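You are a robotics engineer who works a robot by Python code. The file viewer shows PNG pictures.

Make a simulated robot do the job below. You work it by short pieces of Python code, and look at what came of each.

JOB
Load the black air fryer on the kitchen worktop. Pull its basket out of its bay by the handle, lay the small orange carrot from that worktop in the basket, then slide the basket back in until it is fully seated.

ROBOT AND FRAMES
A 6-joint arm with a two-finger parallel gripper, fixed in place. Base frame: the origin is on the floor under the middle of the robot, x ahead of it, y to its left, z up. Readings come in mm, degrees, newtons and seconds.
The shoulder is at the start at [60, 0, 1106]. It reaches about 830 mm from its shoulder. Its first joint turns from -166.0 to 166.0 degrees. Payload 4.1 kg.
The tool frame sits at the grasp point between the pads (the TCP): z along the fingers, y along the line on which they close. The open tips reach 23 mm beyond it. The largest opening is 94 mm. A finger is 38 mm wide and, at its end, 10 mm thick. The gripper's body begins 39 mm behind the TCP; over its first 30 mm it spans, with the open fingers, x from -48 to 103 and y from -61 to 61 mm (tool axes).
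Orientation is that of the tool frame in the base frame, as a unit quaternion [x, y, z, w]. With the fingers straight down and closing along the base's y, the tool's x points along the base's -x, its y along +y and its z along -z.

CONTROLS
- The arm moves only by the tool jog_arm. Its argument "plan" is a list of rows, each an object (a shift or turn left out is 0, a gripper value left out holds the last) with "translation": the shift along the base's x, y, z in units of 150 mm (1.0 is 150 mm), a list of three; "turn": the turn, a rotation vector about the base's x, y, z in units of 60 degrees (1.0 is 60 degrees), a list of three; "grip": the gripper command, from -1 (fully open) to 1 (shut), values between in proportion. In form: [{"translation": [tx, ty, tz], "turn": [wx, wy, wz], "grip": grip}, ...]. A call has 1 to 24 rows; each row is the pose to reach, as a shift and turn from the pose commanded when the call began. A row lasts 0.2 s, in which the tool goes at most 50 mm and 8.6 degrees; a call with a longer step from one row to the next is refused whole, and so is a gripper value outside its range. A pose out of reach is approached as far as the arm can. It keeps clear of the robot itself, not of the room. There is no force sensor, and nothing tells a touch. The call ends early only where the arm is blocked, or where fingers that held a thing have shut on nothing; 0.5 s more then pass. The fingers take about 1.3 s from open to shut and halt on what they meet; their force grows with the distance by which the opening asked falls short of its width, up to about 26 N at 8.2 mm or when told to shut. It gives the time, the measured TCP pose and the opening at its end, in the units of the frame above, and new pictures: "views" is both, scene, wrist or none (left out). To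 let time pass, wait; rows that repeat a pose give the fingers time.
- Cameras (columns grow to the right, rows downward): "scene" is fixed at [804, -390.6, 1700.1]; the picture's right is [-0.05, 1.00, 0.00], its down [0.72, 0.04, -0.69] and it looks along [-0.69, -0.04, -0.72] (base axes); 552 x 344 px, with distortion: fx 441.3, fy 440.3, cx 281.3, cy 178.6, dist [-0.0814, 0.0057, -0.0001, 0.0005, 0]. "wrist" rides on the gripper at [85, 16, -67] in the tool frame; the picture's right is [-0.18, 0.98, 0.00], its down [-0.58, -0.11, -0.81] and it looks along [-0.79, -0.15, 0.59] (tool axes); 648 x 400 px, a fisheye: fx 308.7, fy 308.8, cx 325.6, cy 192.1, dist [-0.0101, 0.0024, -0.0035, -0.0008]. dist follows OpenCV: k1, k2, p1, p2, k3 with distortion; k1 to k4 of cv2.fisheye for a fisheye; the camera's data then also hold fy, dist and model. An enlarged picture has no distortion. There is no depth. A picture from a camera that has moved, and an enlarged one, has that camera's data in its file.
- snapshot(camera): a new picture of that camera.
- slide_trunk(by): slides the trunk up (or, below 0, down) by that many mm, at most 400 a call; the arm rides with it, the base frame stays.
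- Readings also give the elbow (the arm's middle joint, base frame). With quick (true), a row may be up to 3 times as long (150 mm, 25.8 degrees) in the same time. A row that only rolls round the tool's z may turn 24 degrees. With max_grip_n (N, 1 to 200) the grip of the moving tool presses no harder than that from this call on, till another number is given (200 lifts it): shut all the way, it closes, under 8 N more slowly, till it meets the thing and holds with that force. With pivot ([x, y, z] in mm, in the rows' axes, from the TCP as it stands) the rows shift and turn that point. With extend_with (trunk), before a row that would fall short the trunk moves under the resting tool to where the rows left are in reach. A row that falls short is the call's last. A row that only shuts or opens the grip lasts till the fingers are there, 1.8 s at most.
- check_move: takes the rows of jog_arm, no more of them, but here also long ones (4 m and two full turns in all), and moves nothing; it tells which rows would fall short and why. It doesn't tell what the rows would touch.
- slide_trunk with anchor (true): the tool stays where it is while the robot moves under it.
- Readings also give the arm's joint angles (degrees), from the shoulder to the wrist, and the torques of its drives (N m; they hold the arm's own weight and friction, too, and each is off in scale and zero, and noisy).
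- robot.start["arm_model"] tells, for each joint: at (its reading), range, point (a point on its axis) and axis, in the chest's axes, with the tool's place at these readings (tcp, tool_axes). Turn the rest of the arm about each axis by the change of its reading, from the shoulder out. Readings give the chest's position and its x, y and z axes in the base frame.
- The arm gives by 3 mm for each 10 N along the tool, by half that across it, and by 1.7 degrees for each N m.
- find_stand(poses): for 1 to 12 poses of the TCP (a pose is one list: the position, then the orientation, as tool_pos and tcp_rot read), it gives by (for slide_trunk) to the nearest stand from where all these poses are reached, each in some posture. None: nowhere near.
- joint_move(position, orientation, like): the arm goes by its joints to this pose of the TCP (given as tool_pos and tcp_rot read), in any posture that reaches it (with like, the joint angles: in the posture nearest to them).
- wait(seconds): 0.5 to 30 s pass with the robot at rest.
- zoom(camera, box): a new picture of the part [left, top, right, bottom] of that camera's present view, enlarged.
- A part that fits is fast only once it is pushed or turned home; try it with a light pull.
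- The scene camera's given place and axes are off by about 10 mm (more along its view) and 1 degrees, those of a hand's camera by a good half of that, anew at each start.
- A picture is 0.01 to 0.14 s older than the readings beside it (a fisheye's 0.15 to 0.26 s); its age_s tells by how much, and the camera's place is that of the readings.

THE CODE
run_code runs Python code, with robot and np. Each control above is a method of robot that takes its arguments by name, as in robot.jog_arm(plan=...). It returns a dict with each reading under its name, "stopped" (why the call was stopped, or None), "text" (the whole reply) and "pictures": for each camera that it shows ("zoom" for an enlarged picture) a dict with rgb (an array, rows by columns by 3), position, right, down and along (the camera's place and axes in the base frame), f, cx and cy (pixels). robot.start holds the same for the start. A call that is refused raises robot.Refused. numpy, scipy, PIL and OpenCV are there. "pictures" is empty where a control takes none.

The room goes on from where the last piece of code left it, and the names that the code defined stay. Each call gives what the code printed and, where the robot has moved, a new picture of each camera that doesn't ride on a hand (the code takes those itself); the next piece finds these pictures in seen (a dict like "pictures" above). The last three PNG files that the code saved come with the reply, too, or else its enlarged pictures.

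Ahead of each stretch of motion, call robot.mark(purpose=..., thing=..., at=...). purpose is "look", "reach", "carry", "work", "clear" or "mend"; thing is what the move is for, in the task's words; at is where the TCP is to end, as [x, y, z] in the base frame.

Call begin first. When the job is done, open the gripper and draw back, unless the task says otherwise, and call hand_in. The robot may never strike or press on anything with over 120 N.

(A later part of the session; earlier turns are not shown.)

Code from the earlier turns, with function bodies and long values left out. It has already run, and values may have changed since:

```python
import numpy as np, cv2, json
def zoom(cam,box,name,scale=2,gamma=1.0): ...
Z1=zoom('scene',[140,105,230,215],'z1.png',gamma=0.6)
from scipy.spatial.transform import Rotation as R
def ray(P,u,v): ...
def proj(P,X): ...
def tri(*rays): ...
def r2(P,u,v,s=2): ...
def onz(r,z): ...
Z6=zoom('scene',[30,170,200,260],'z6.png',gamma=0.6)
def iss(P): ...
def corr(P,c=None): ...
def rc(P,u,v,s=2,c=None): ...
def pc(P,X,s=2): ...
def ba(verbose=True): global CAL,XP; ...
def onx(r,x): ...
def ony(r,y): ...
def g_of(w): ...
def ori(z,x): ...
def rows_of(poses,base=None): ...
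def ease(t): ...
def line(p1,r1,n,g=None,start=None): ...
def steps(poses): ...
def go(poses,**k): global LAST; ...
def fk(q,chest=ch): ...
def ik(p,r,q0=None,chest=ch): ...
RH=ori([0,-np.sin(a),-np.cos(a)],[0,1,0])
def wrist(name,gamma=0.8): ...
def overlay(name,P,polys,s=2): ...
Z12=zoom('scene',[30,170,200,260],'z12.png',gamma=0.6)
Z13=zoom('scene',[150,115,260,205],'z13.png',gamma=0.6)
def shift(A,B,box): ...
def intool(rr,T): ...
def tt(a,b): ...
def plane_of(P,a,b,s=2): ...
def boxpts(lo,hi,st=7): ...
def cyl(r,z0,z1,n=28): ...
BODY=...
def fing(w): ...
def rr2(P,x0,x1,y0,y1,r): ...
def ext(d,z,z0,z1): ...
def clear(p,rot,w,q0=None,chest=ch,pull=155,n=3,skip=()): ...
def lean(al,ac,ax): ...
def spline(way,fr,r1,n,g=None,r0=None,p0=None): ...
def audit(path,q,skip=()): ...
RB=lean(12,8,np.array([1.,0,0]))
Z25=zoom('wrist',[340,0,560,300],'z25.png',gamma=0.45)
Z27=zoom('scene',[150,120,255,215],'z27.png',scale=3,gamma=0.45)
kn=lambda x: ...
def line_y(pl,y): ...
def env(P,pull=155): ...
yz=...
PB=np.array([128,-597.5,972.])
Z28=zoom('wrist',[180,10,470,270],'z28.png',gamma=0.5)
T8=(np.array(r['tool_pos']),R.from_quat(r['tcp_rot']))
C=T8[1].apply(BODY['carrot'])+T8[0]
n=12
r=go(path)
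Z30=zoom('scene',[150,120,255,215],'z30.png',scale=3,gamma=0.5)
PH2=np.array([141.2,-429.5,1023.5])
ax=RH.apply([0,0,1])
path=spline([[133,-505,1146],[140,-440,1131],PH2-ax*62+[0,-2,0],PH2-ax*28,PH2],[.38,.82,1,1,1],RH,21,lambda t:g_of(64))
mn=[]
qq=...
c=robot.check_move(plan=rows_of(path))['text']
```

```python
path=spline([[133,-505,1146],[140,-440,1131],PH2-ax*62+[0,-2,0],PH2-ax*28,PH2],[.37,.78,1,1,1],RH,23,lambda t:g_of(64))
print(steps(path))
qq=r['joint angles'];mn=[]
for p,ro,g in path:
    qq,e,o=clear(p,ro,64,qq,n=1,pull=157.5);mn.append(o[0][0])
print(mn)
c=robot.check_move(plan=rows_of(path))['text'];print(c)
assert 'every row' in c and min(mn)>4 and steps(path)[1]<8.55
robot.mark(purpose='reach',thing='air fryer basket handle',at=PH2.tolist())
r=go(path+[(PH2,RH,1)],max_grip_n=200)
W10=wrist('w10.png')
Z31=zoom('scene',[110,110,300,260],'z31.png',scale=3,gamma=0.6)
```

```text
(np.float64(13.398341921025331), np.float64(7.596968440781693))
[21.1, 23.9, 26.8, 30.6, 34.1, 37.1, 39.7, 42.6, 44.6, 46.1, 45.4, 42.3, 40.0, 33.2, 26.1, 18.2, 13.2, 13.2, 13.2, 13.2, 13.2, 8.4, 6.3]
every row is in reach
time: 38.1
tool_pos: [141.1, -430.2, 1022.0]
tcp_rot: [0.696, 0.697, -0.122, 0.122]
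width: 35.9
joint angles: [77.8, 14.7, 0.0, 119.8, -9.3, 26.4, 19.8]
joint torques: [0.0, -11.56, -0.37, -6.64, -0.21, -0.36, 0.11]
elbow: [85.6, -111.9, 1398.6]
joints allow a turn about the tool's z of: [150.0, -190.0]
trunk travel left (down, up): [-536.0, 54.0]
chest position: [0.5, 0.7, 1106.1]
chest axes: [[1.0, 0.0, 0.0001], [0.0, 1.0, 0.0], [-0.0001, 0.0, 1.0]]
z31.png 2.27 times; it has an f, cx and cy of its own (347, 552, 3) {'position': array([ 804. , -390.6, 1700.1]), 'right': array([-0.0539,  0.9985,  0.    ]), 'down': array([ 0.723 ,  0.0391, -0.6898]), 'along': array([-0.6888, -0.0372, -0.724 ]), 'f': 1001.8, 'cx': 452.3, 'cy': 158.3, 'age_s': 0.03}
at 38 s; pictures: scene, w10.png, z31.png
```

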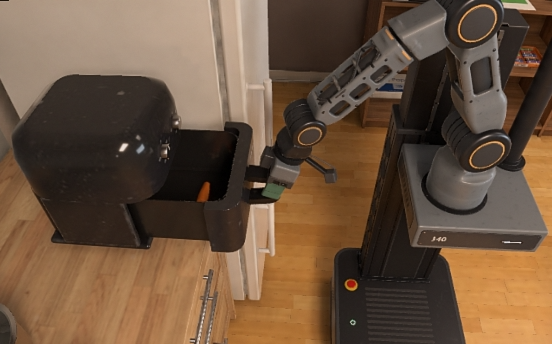

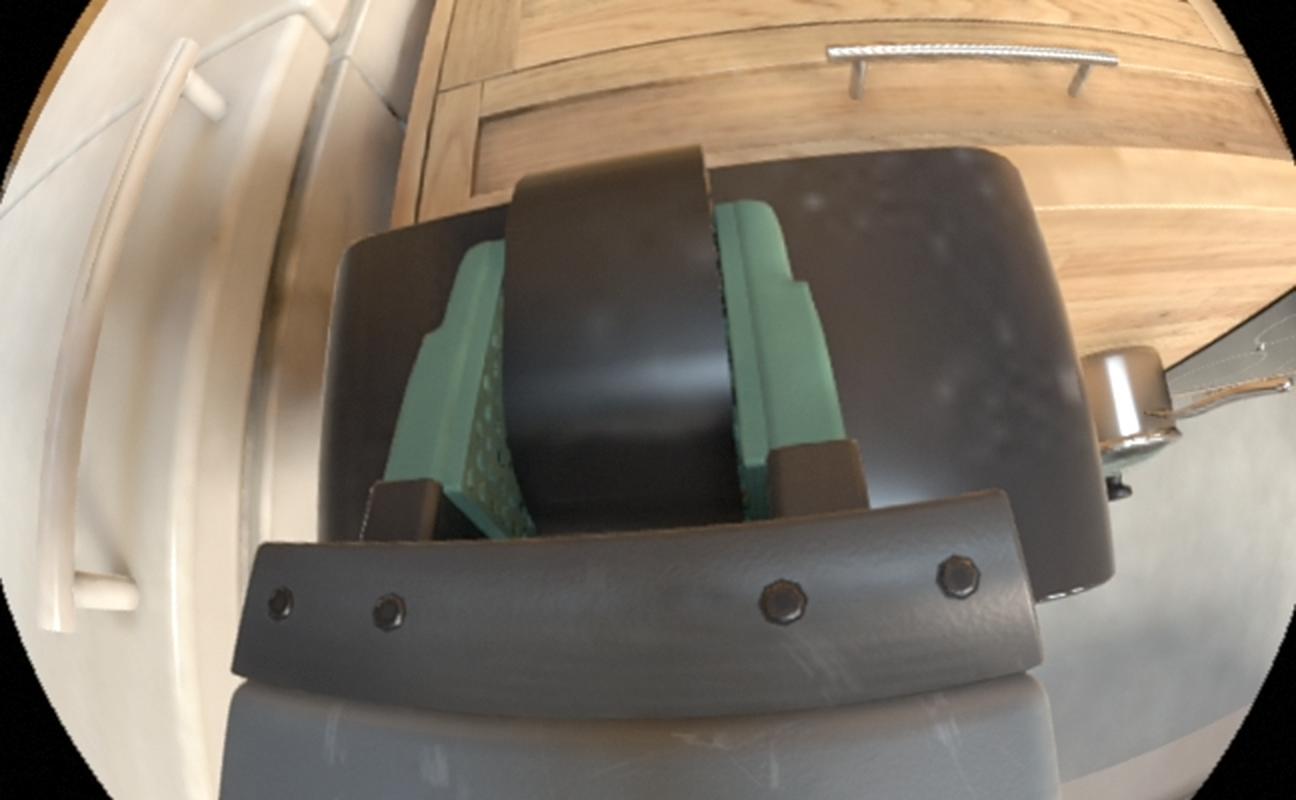

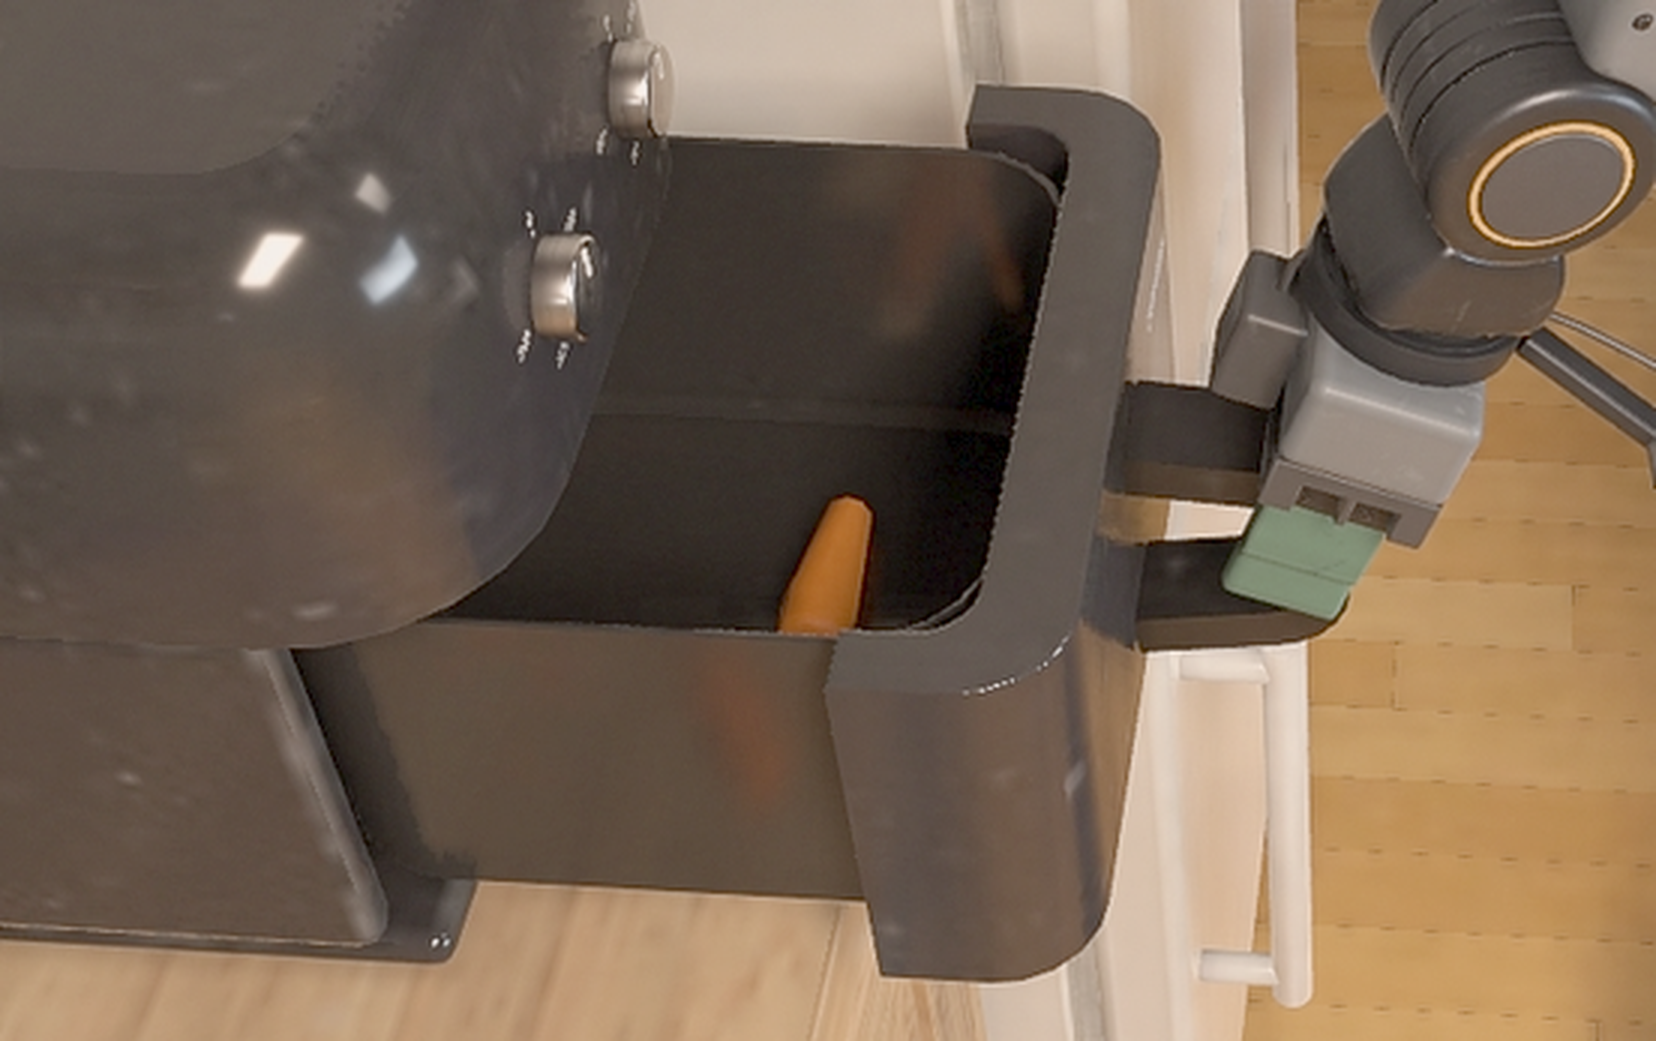

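```python
PS=np.array([139.5,-590.0,1023.5])
robot.mark(purpose='work',thing='air fryer basket handle',at=PS.tolist())
r=go(line(PS,RH,16,1))
W11=wrist('w11.png')
Z32=zoom('scene',[30,170,200,260],'z32.png',gamma=0.6)
Z33=zoom('scene',[150,115,260,205],'z33.png',gamma=0.6)
print('fryer',shift(Z12,Z32,(20,150,170,280)),'basket corner',shift(Z12,Z32,(410,160,500,290)),'handle',shift(Z13,Z33,(170,300,260,340)))
```

```text
time: 41.5
tool_pos: [140.5, -589.1, 1022.4]
tcp_rot: [0.696, 0.697, -0.12, 0.121]
width: 35.9
joint angles: [81.4, 39.2, 0.0, 80.6, -4.4, 40.9, 11.4]
joint torques: [2.6, -20.81, -0.35, -9.24, -0.2, -1.43, -0.14]
elbow: [93.9, -224.9, 1322.4]
joints allow a turn about the tool's z of: [160.0, -180.0]
trunk travel left (down, up): [-536.0, 54.0]
chest position: [0.7, 0.9, 1106.1]
chest axes: [[1.0, 0.0001, -0.0001], [-0.0001, 1.0, -0.0002], [0.0001, 0.0002, 1.0]]
z32.png 3.10 times; it has an f, cx and cy of its own (347, 552, 3) {'position': array([ 804. , -390.6, 1700.1]), 'right': array([-0.0539,  0.9985,  0.    ]), 'down': array([ 0.723 ,  0.0391, -0.6898]), 'along': array([-0.6888, -0.0372, -0.724 ]), 'f': 1369.8, 'cx': 805.0, 'cy': 56.3, 'age_s': 0.019}
z33.png 3.81 times; it has an f, cx and cy of its own (347, 552, 3) {'position': array([ 804. , -390.6, 1700.1]), 'right': array([-0.0539,  0.9985,  0.    ]), 'down': array([ 0.723 ,  0.0391, -0.6898]), 'along': array([-0.6888, -0.0372, -0.724 ]), 'f': 1680.8, 'cx': 568.8, 'cy': 244.8, 'age_s': 0.019}
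fryer (array([-0.01, -0.01], dtype=float32), 1.0) basket corner (array([0.01, 0.02], dtype=float32), 1.0) handle (array([-0.86,  0.16], dtype=float32), 0.997)
at 42 s; pictures: scene, w11.png, z32.png, z33.png
```

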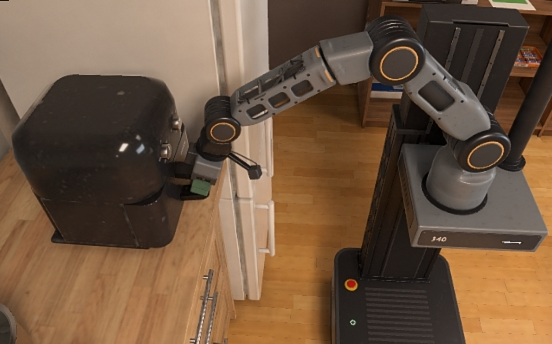

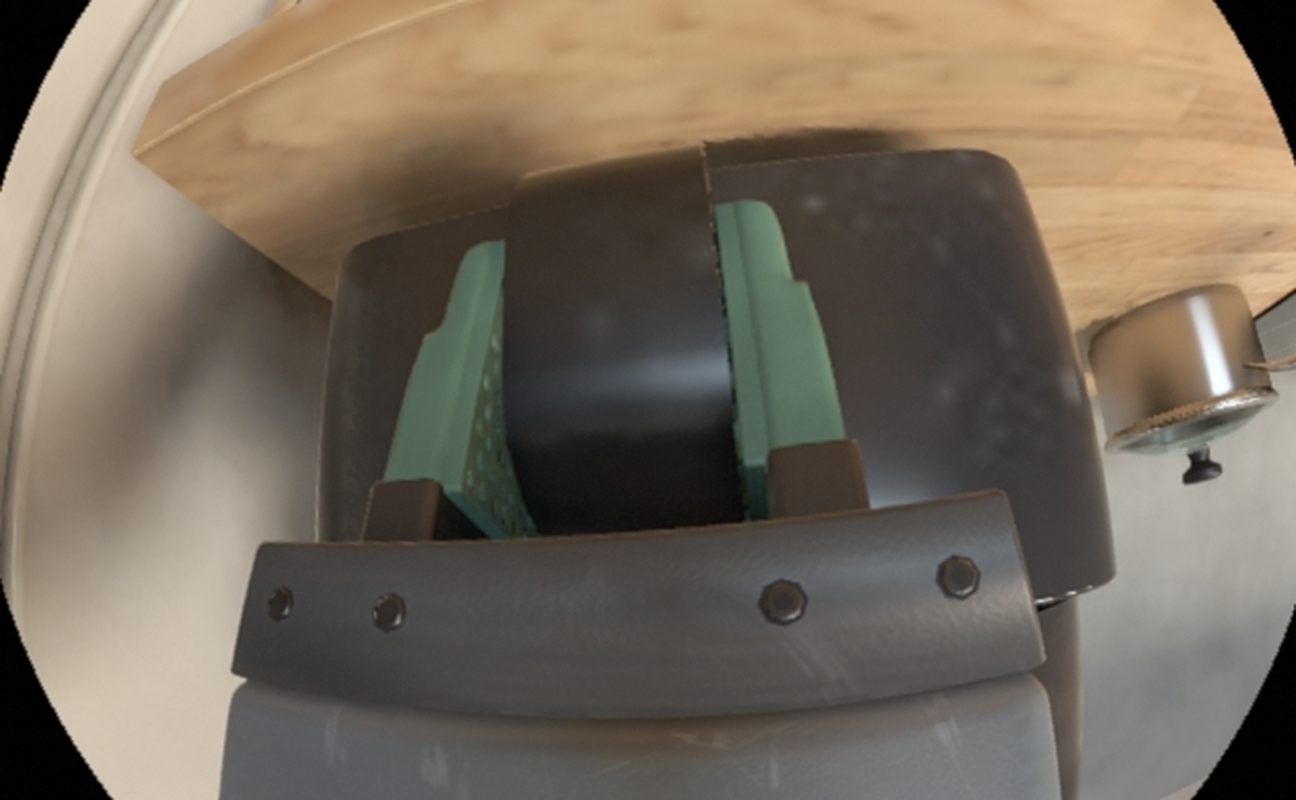

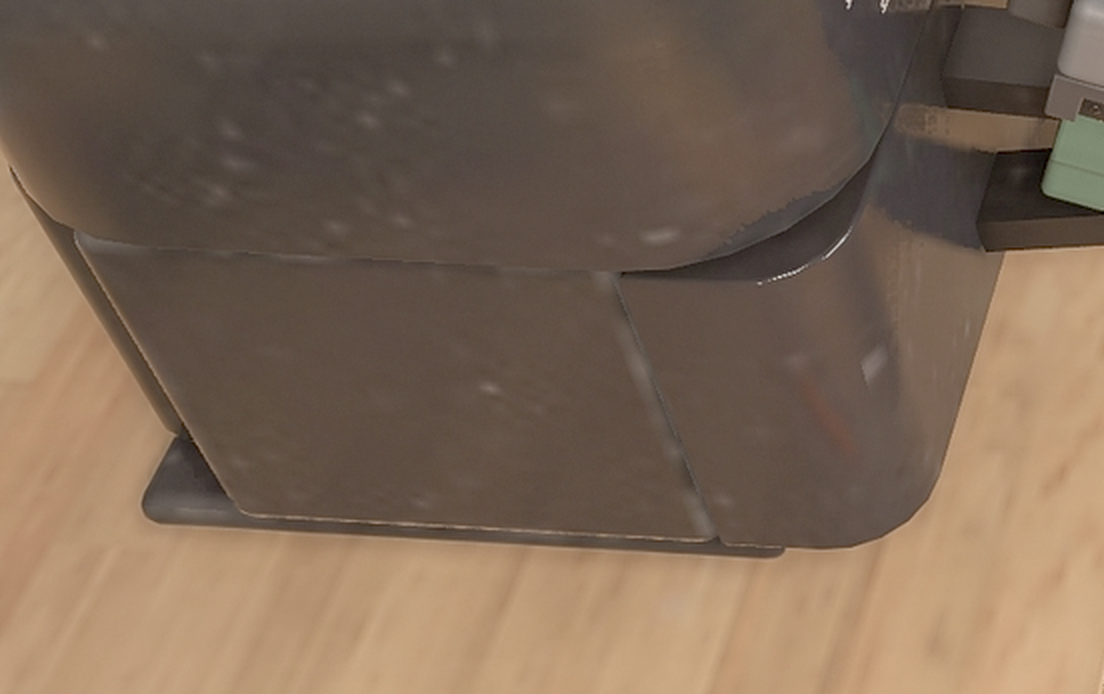

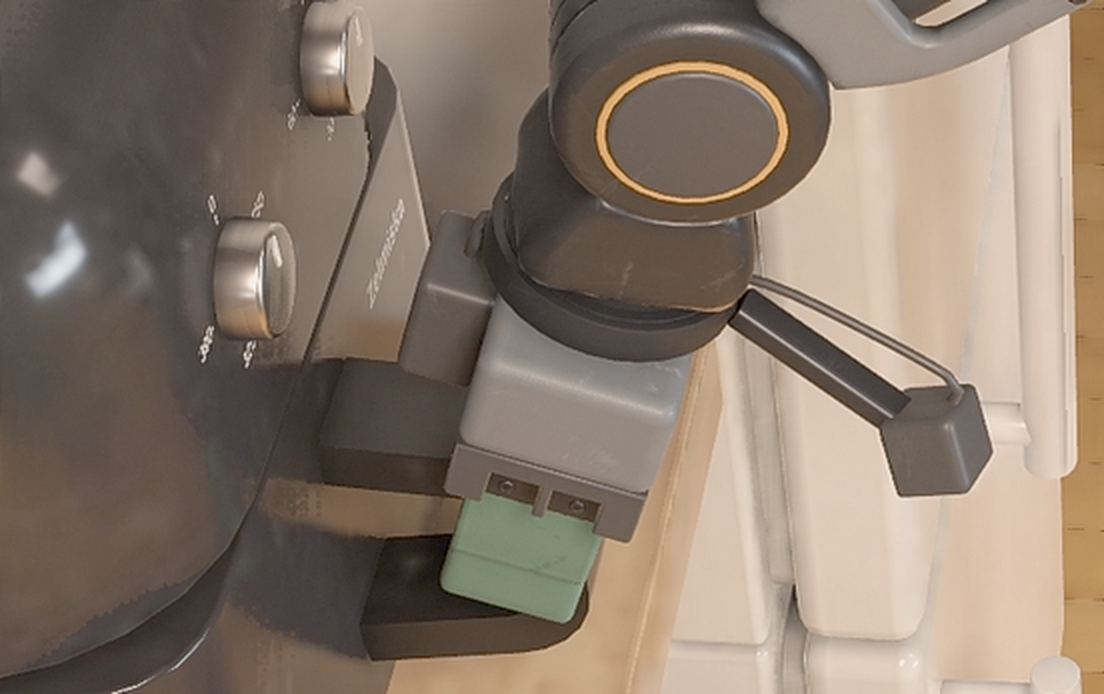

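```python
PE=np.array([139.5,-505,1135.])
path=[(PS,RH,g_of(66))]+spline([PS-ax*55,PE],[.5,1],RH,8,-1)
c=robot.check_move(plan=rows_of(path))['text'];print(c);assert 'every row' in c
robot.mark(purpose='clear',thing='air fryer basket handle',at=PE.tolist())
r=go(path)
W12=wrist('w12.png')
Z34=zoom('scene',[30,170,200,260],'z34.png',gamma=0.6)
Z35=zoom('scene',[140,105,230,215],'z35.png',gamma=0.6)
print('fryer',shift(Z6,Z34,(20,150,170,280)),'basket corner',shift(Z6,Z34,(410,160,500,290)),'handle',shift(Z1,Z35,(255,250,370,315)),'knobs',shift(Z1,Z35,(190,20,275,185)))
```

```text
every row is in reach
time: 44.3
tool_pos: [139.4, -505.4, 1134.1]
tcp_rot: [0.696, 0.697, -0.124, 0.124]
width: 94.0
joint angles: [79.9, 16.7, 0.0, 95.7, -4.7, 47.8, 12.7]
joint torques: [0.89, -13.87, -0.24, -7.95, 0.02, -0.26, -0.05]
elbow: [81.9, -120.6, 1394.2]
joints allow a turn about the tool's z of: [160.0, -180.0]
trunk travel left (down, up): [-536.0, 54.0]
chest position: [0.6, 0.6, 1106.1]
chest axes: [[1.0, 0.0, 0.0], [0.0, 1.0, 0.0001], [0.0, -0.0001, 1.0]]
z34.png 3.10 times; it has an f, cx and cy of its own (347, 552, 3) {'position': array([ 804. , -390.6, 1700.1]), 'right': array([-0.0539,  0.9985,  0.    ]), 'down': array([ 0.723 ,  0.0391, -0.6898]), 'along': array([-0.6888, -0.0372, -0.724 ]), 'f': 1369.8, 'cx': 805.0, 'cy': 56.3, 'age_s': 0.043}
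z35.png 3.11 times; it has an f, cx and cy of its own (347, 552, 3) {'position': array([ 804. , -390.6, 1700.1]), 'right': array([-0.0539,  0.9985,  0.    ]), 'down': array([ 0.723 ,  0.0391, -0.6898]), 'along': array([-0.6888, -0.0372, -0.724 ]), 'f': 1373.5, 'cx': 578.1, 'cy': 231.9, 'age_s': 0.043}
fryer (array([-0.02, -0.02], dtype=float32), 1.0) basket corner (array([ 0.01, -0.02], dtype=float32), 1.0) handle (array([ 0.02, -0.02], dtype=float32), 1.0) knobs (array([ 0.04, -0.04], dtype=float32), 0.99)
at 44 s; pictures: scene, w12.png, z34.png, z35.png
```

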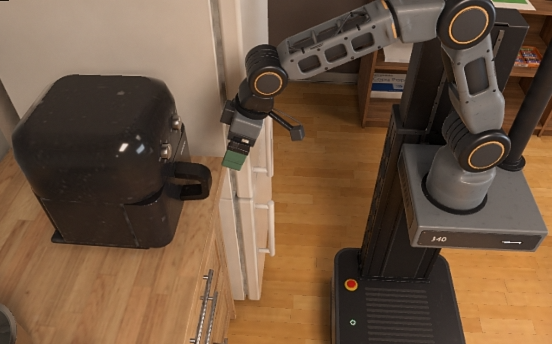

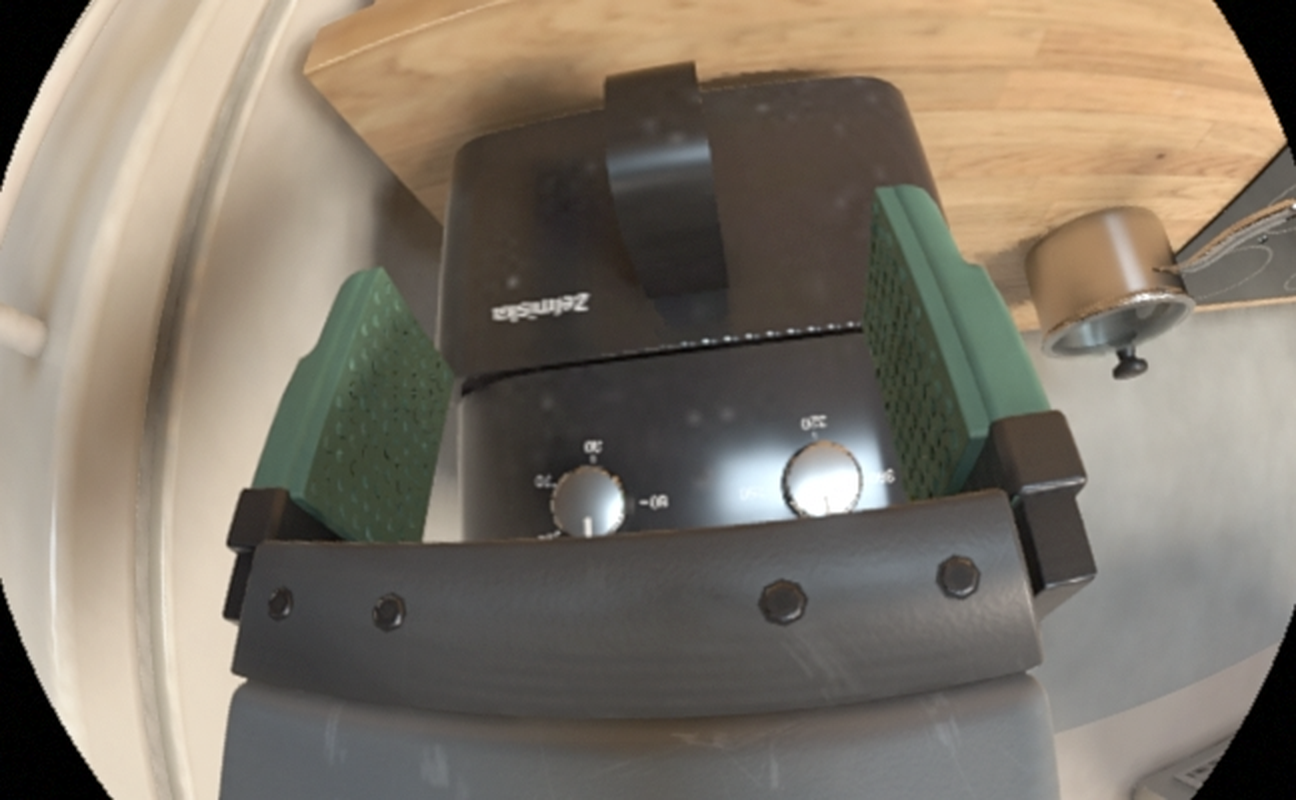

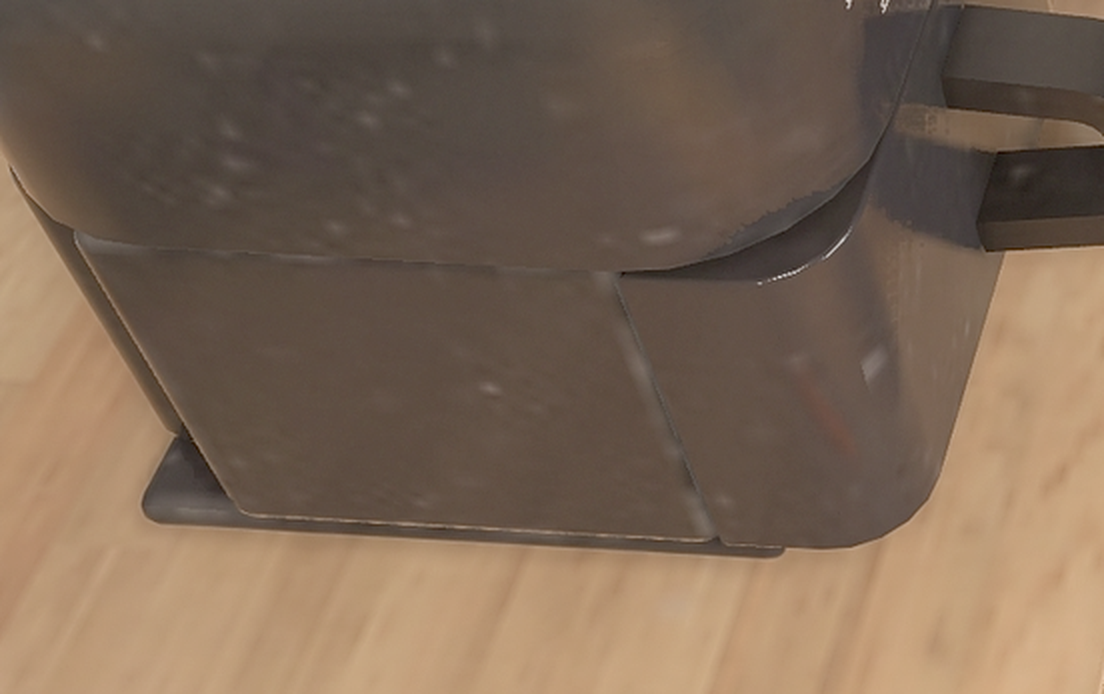

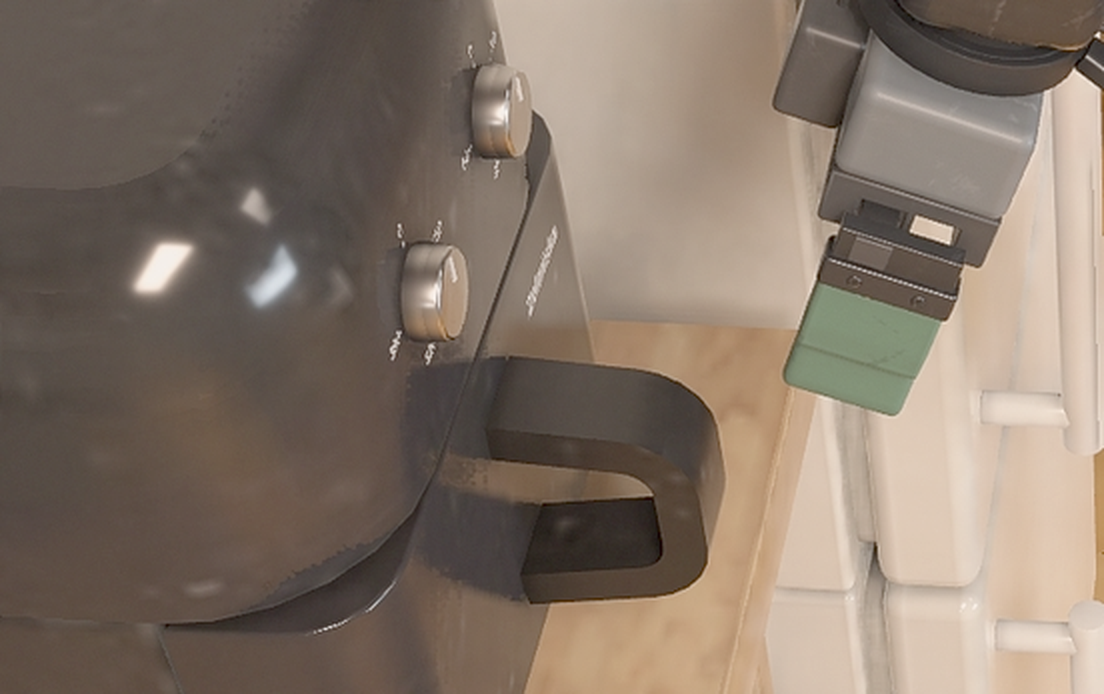

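Request:
hand_in()

```text
Handed in.
```

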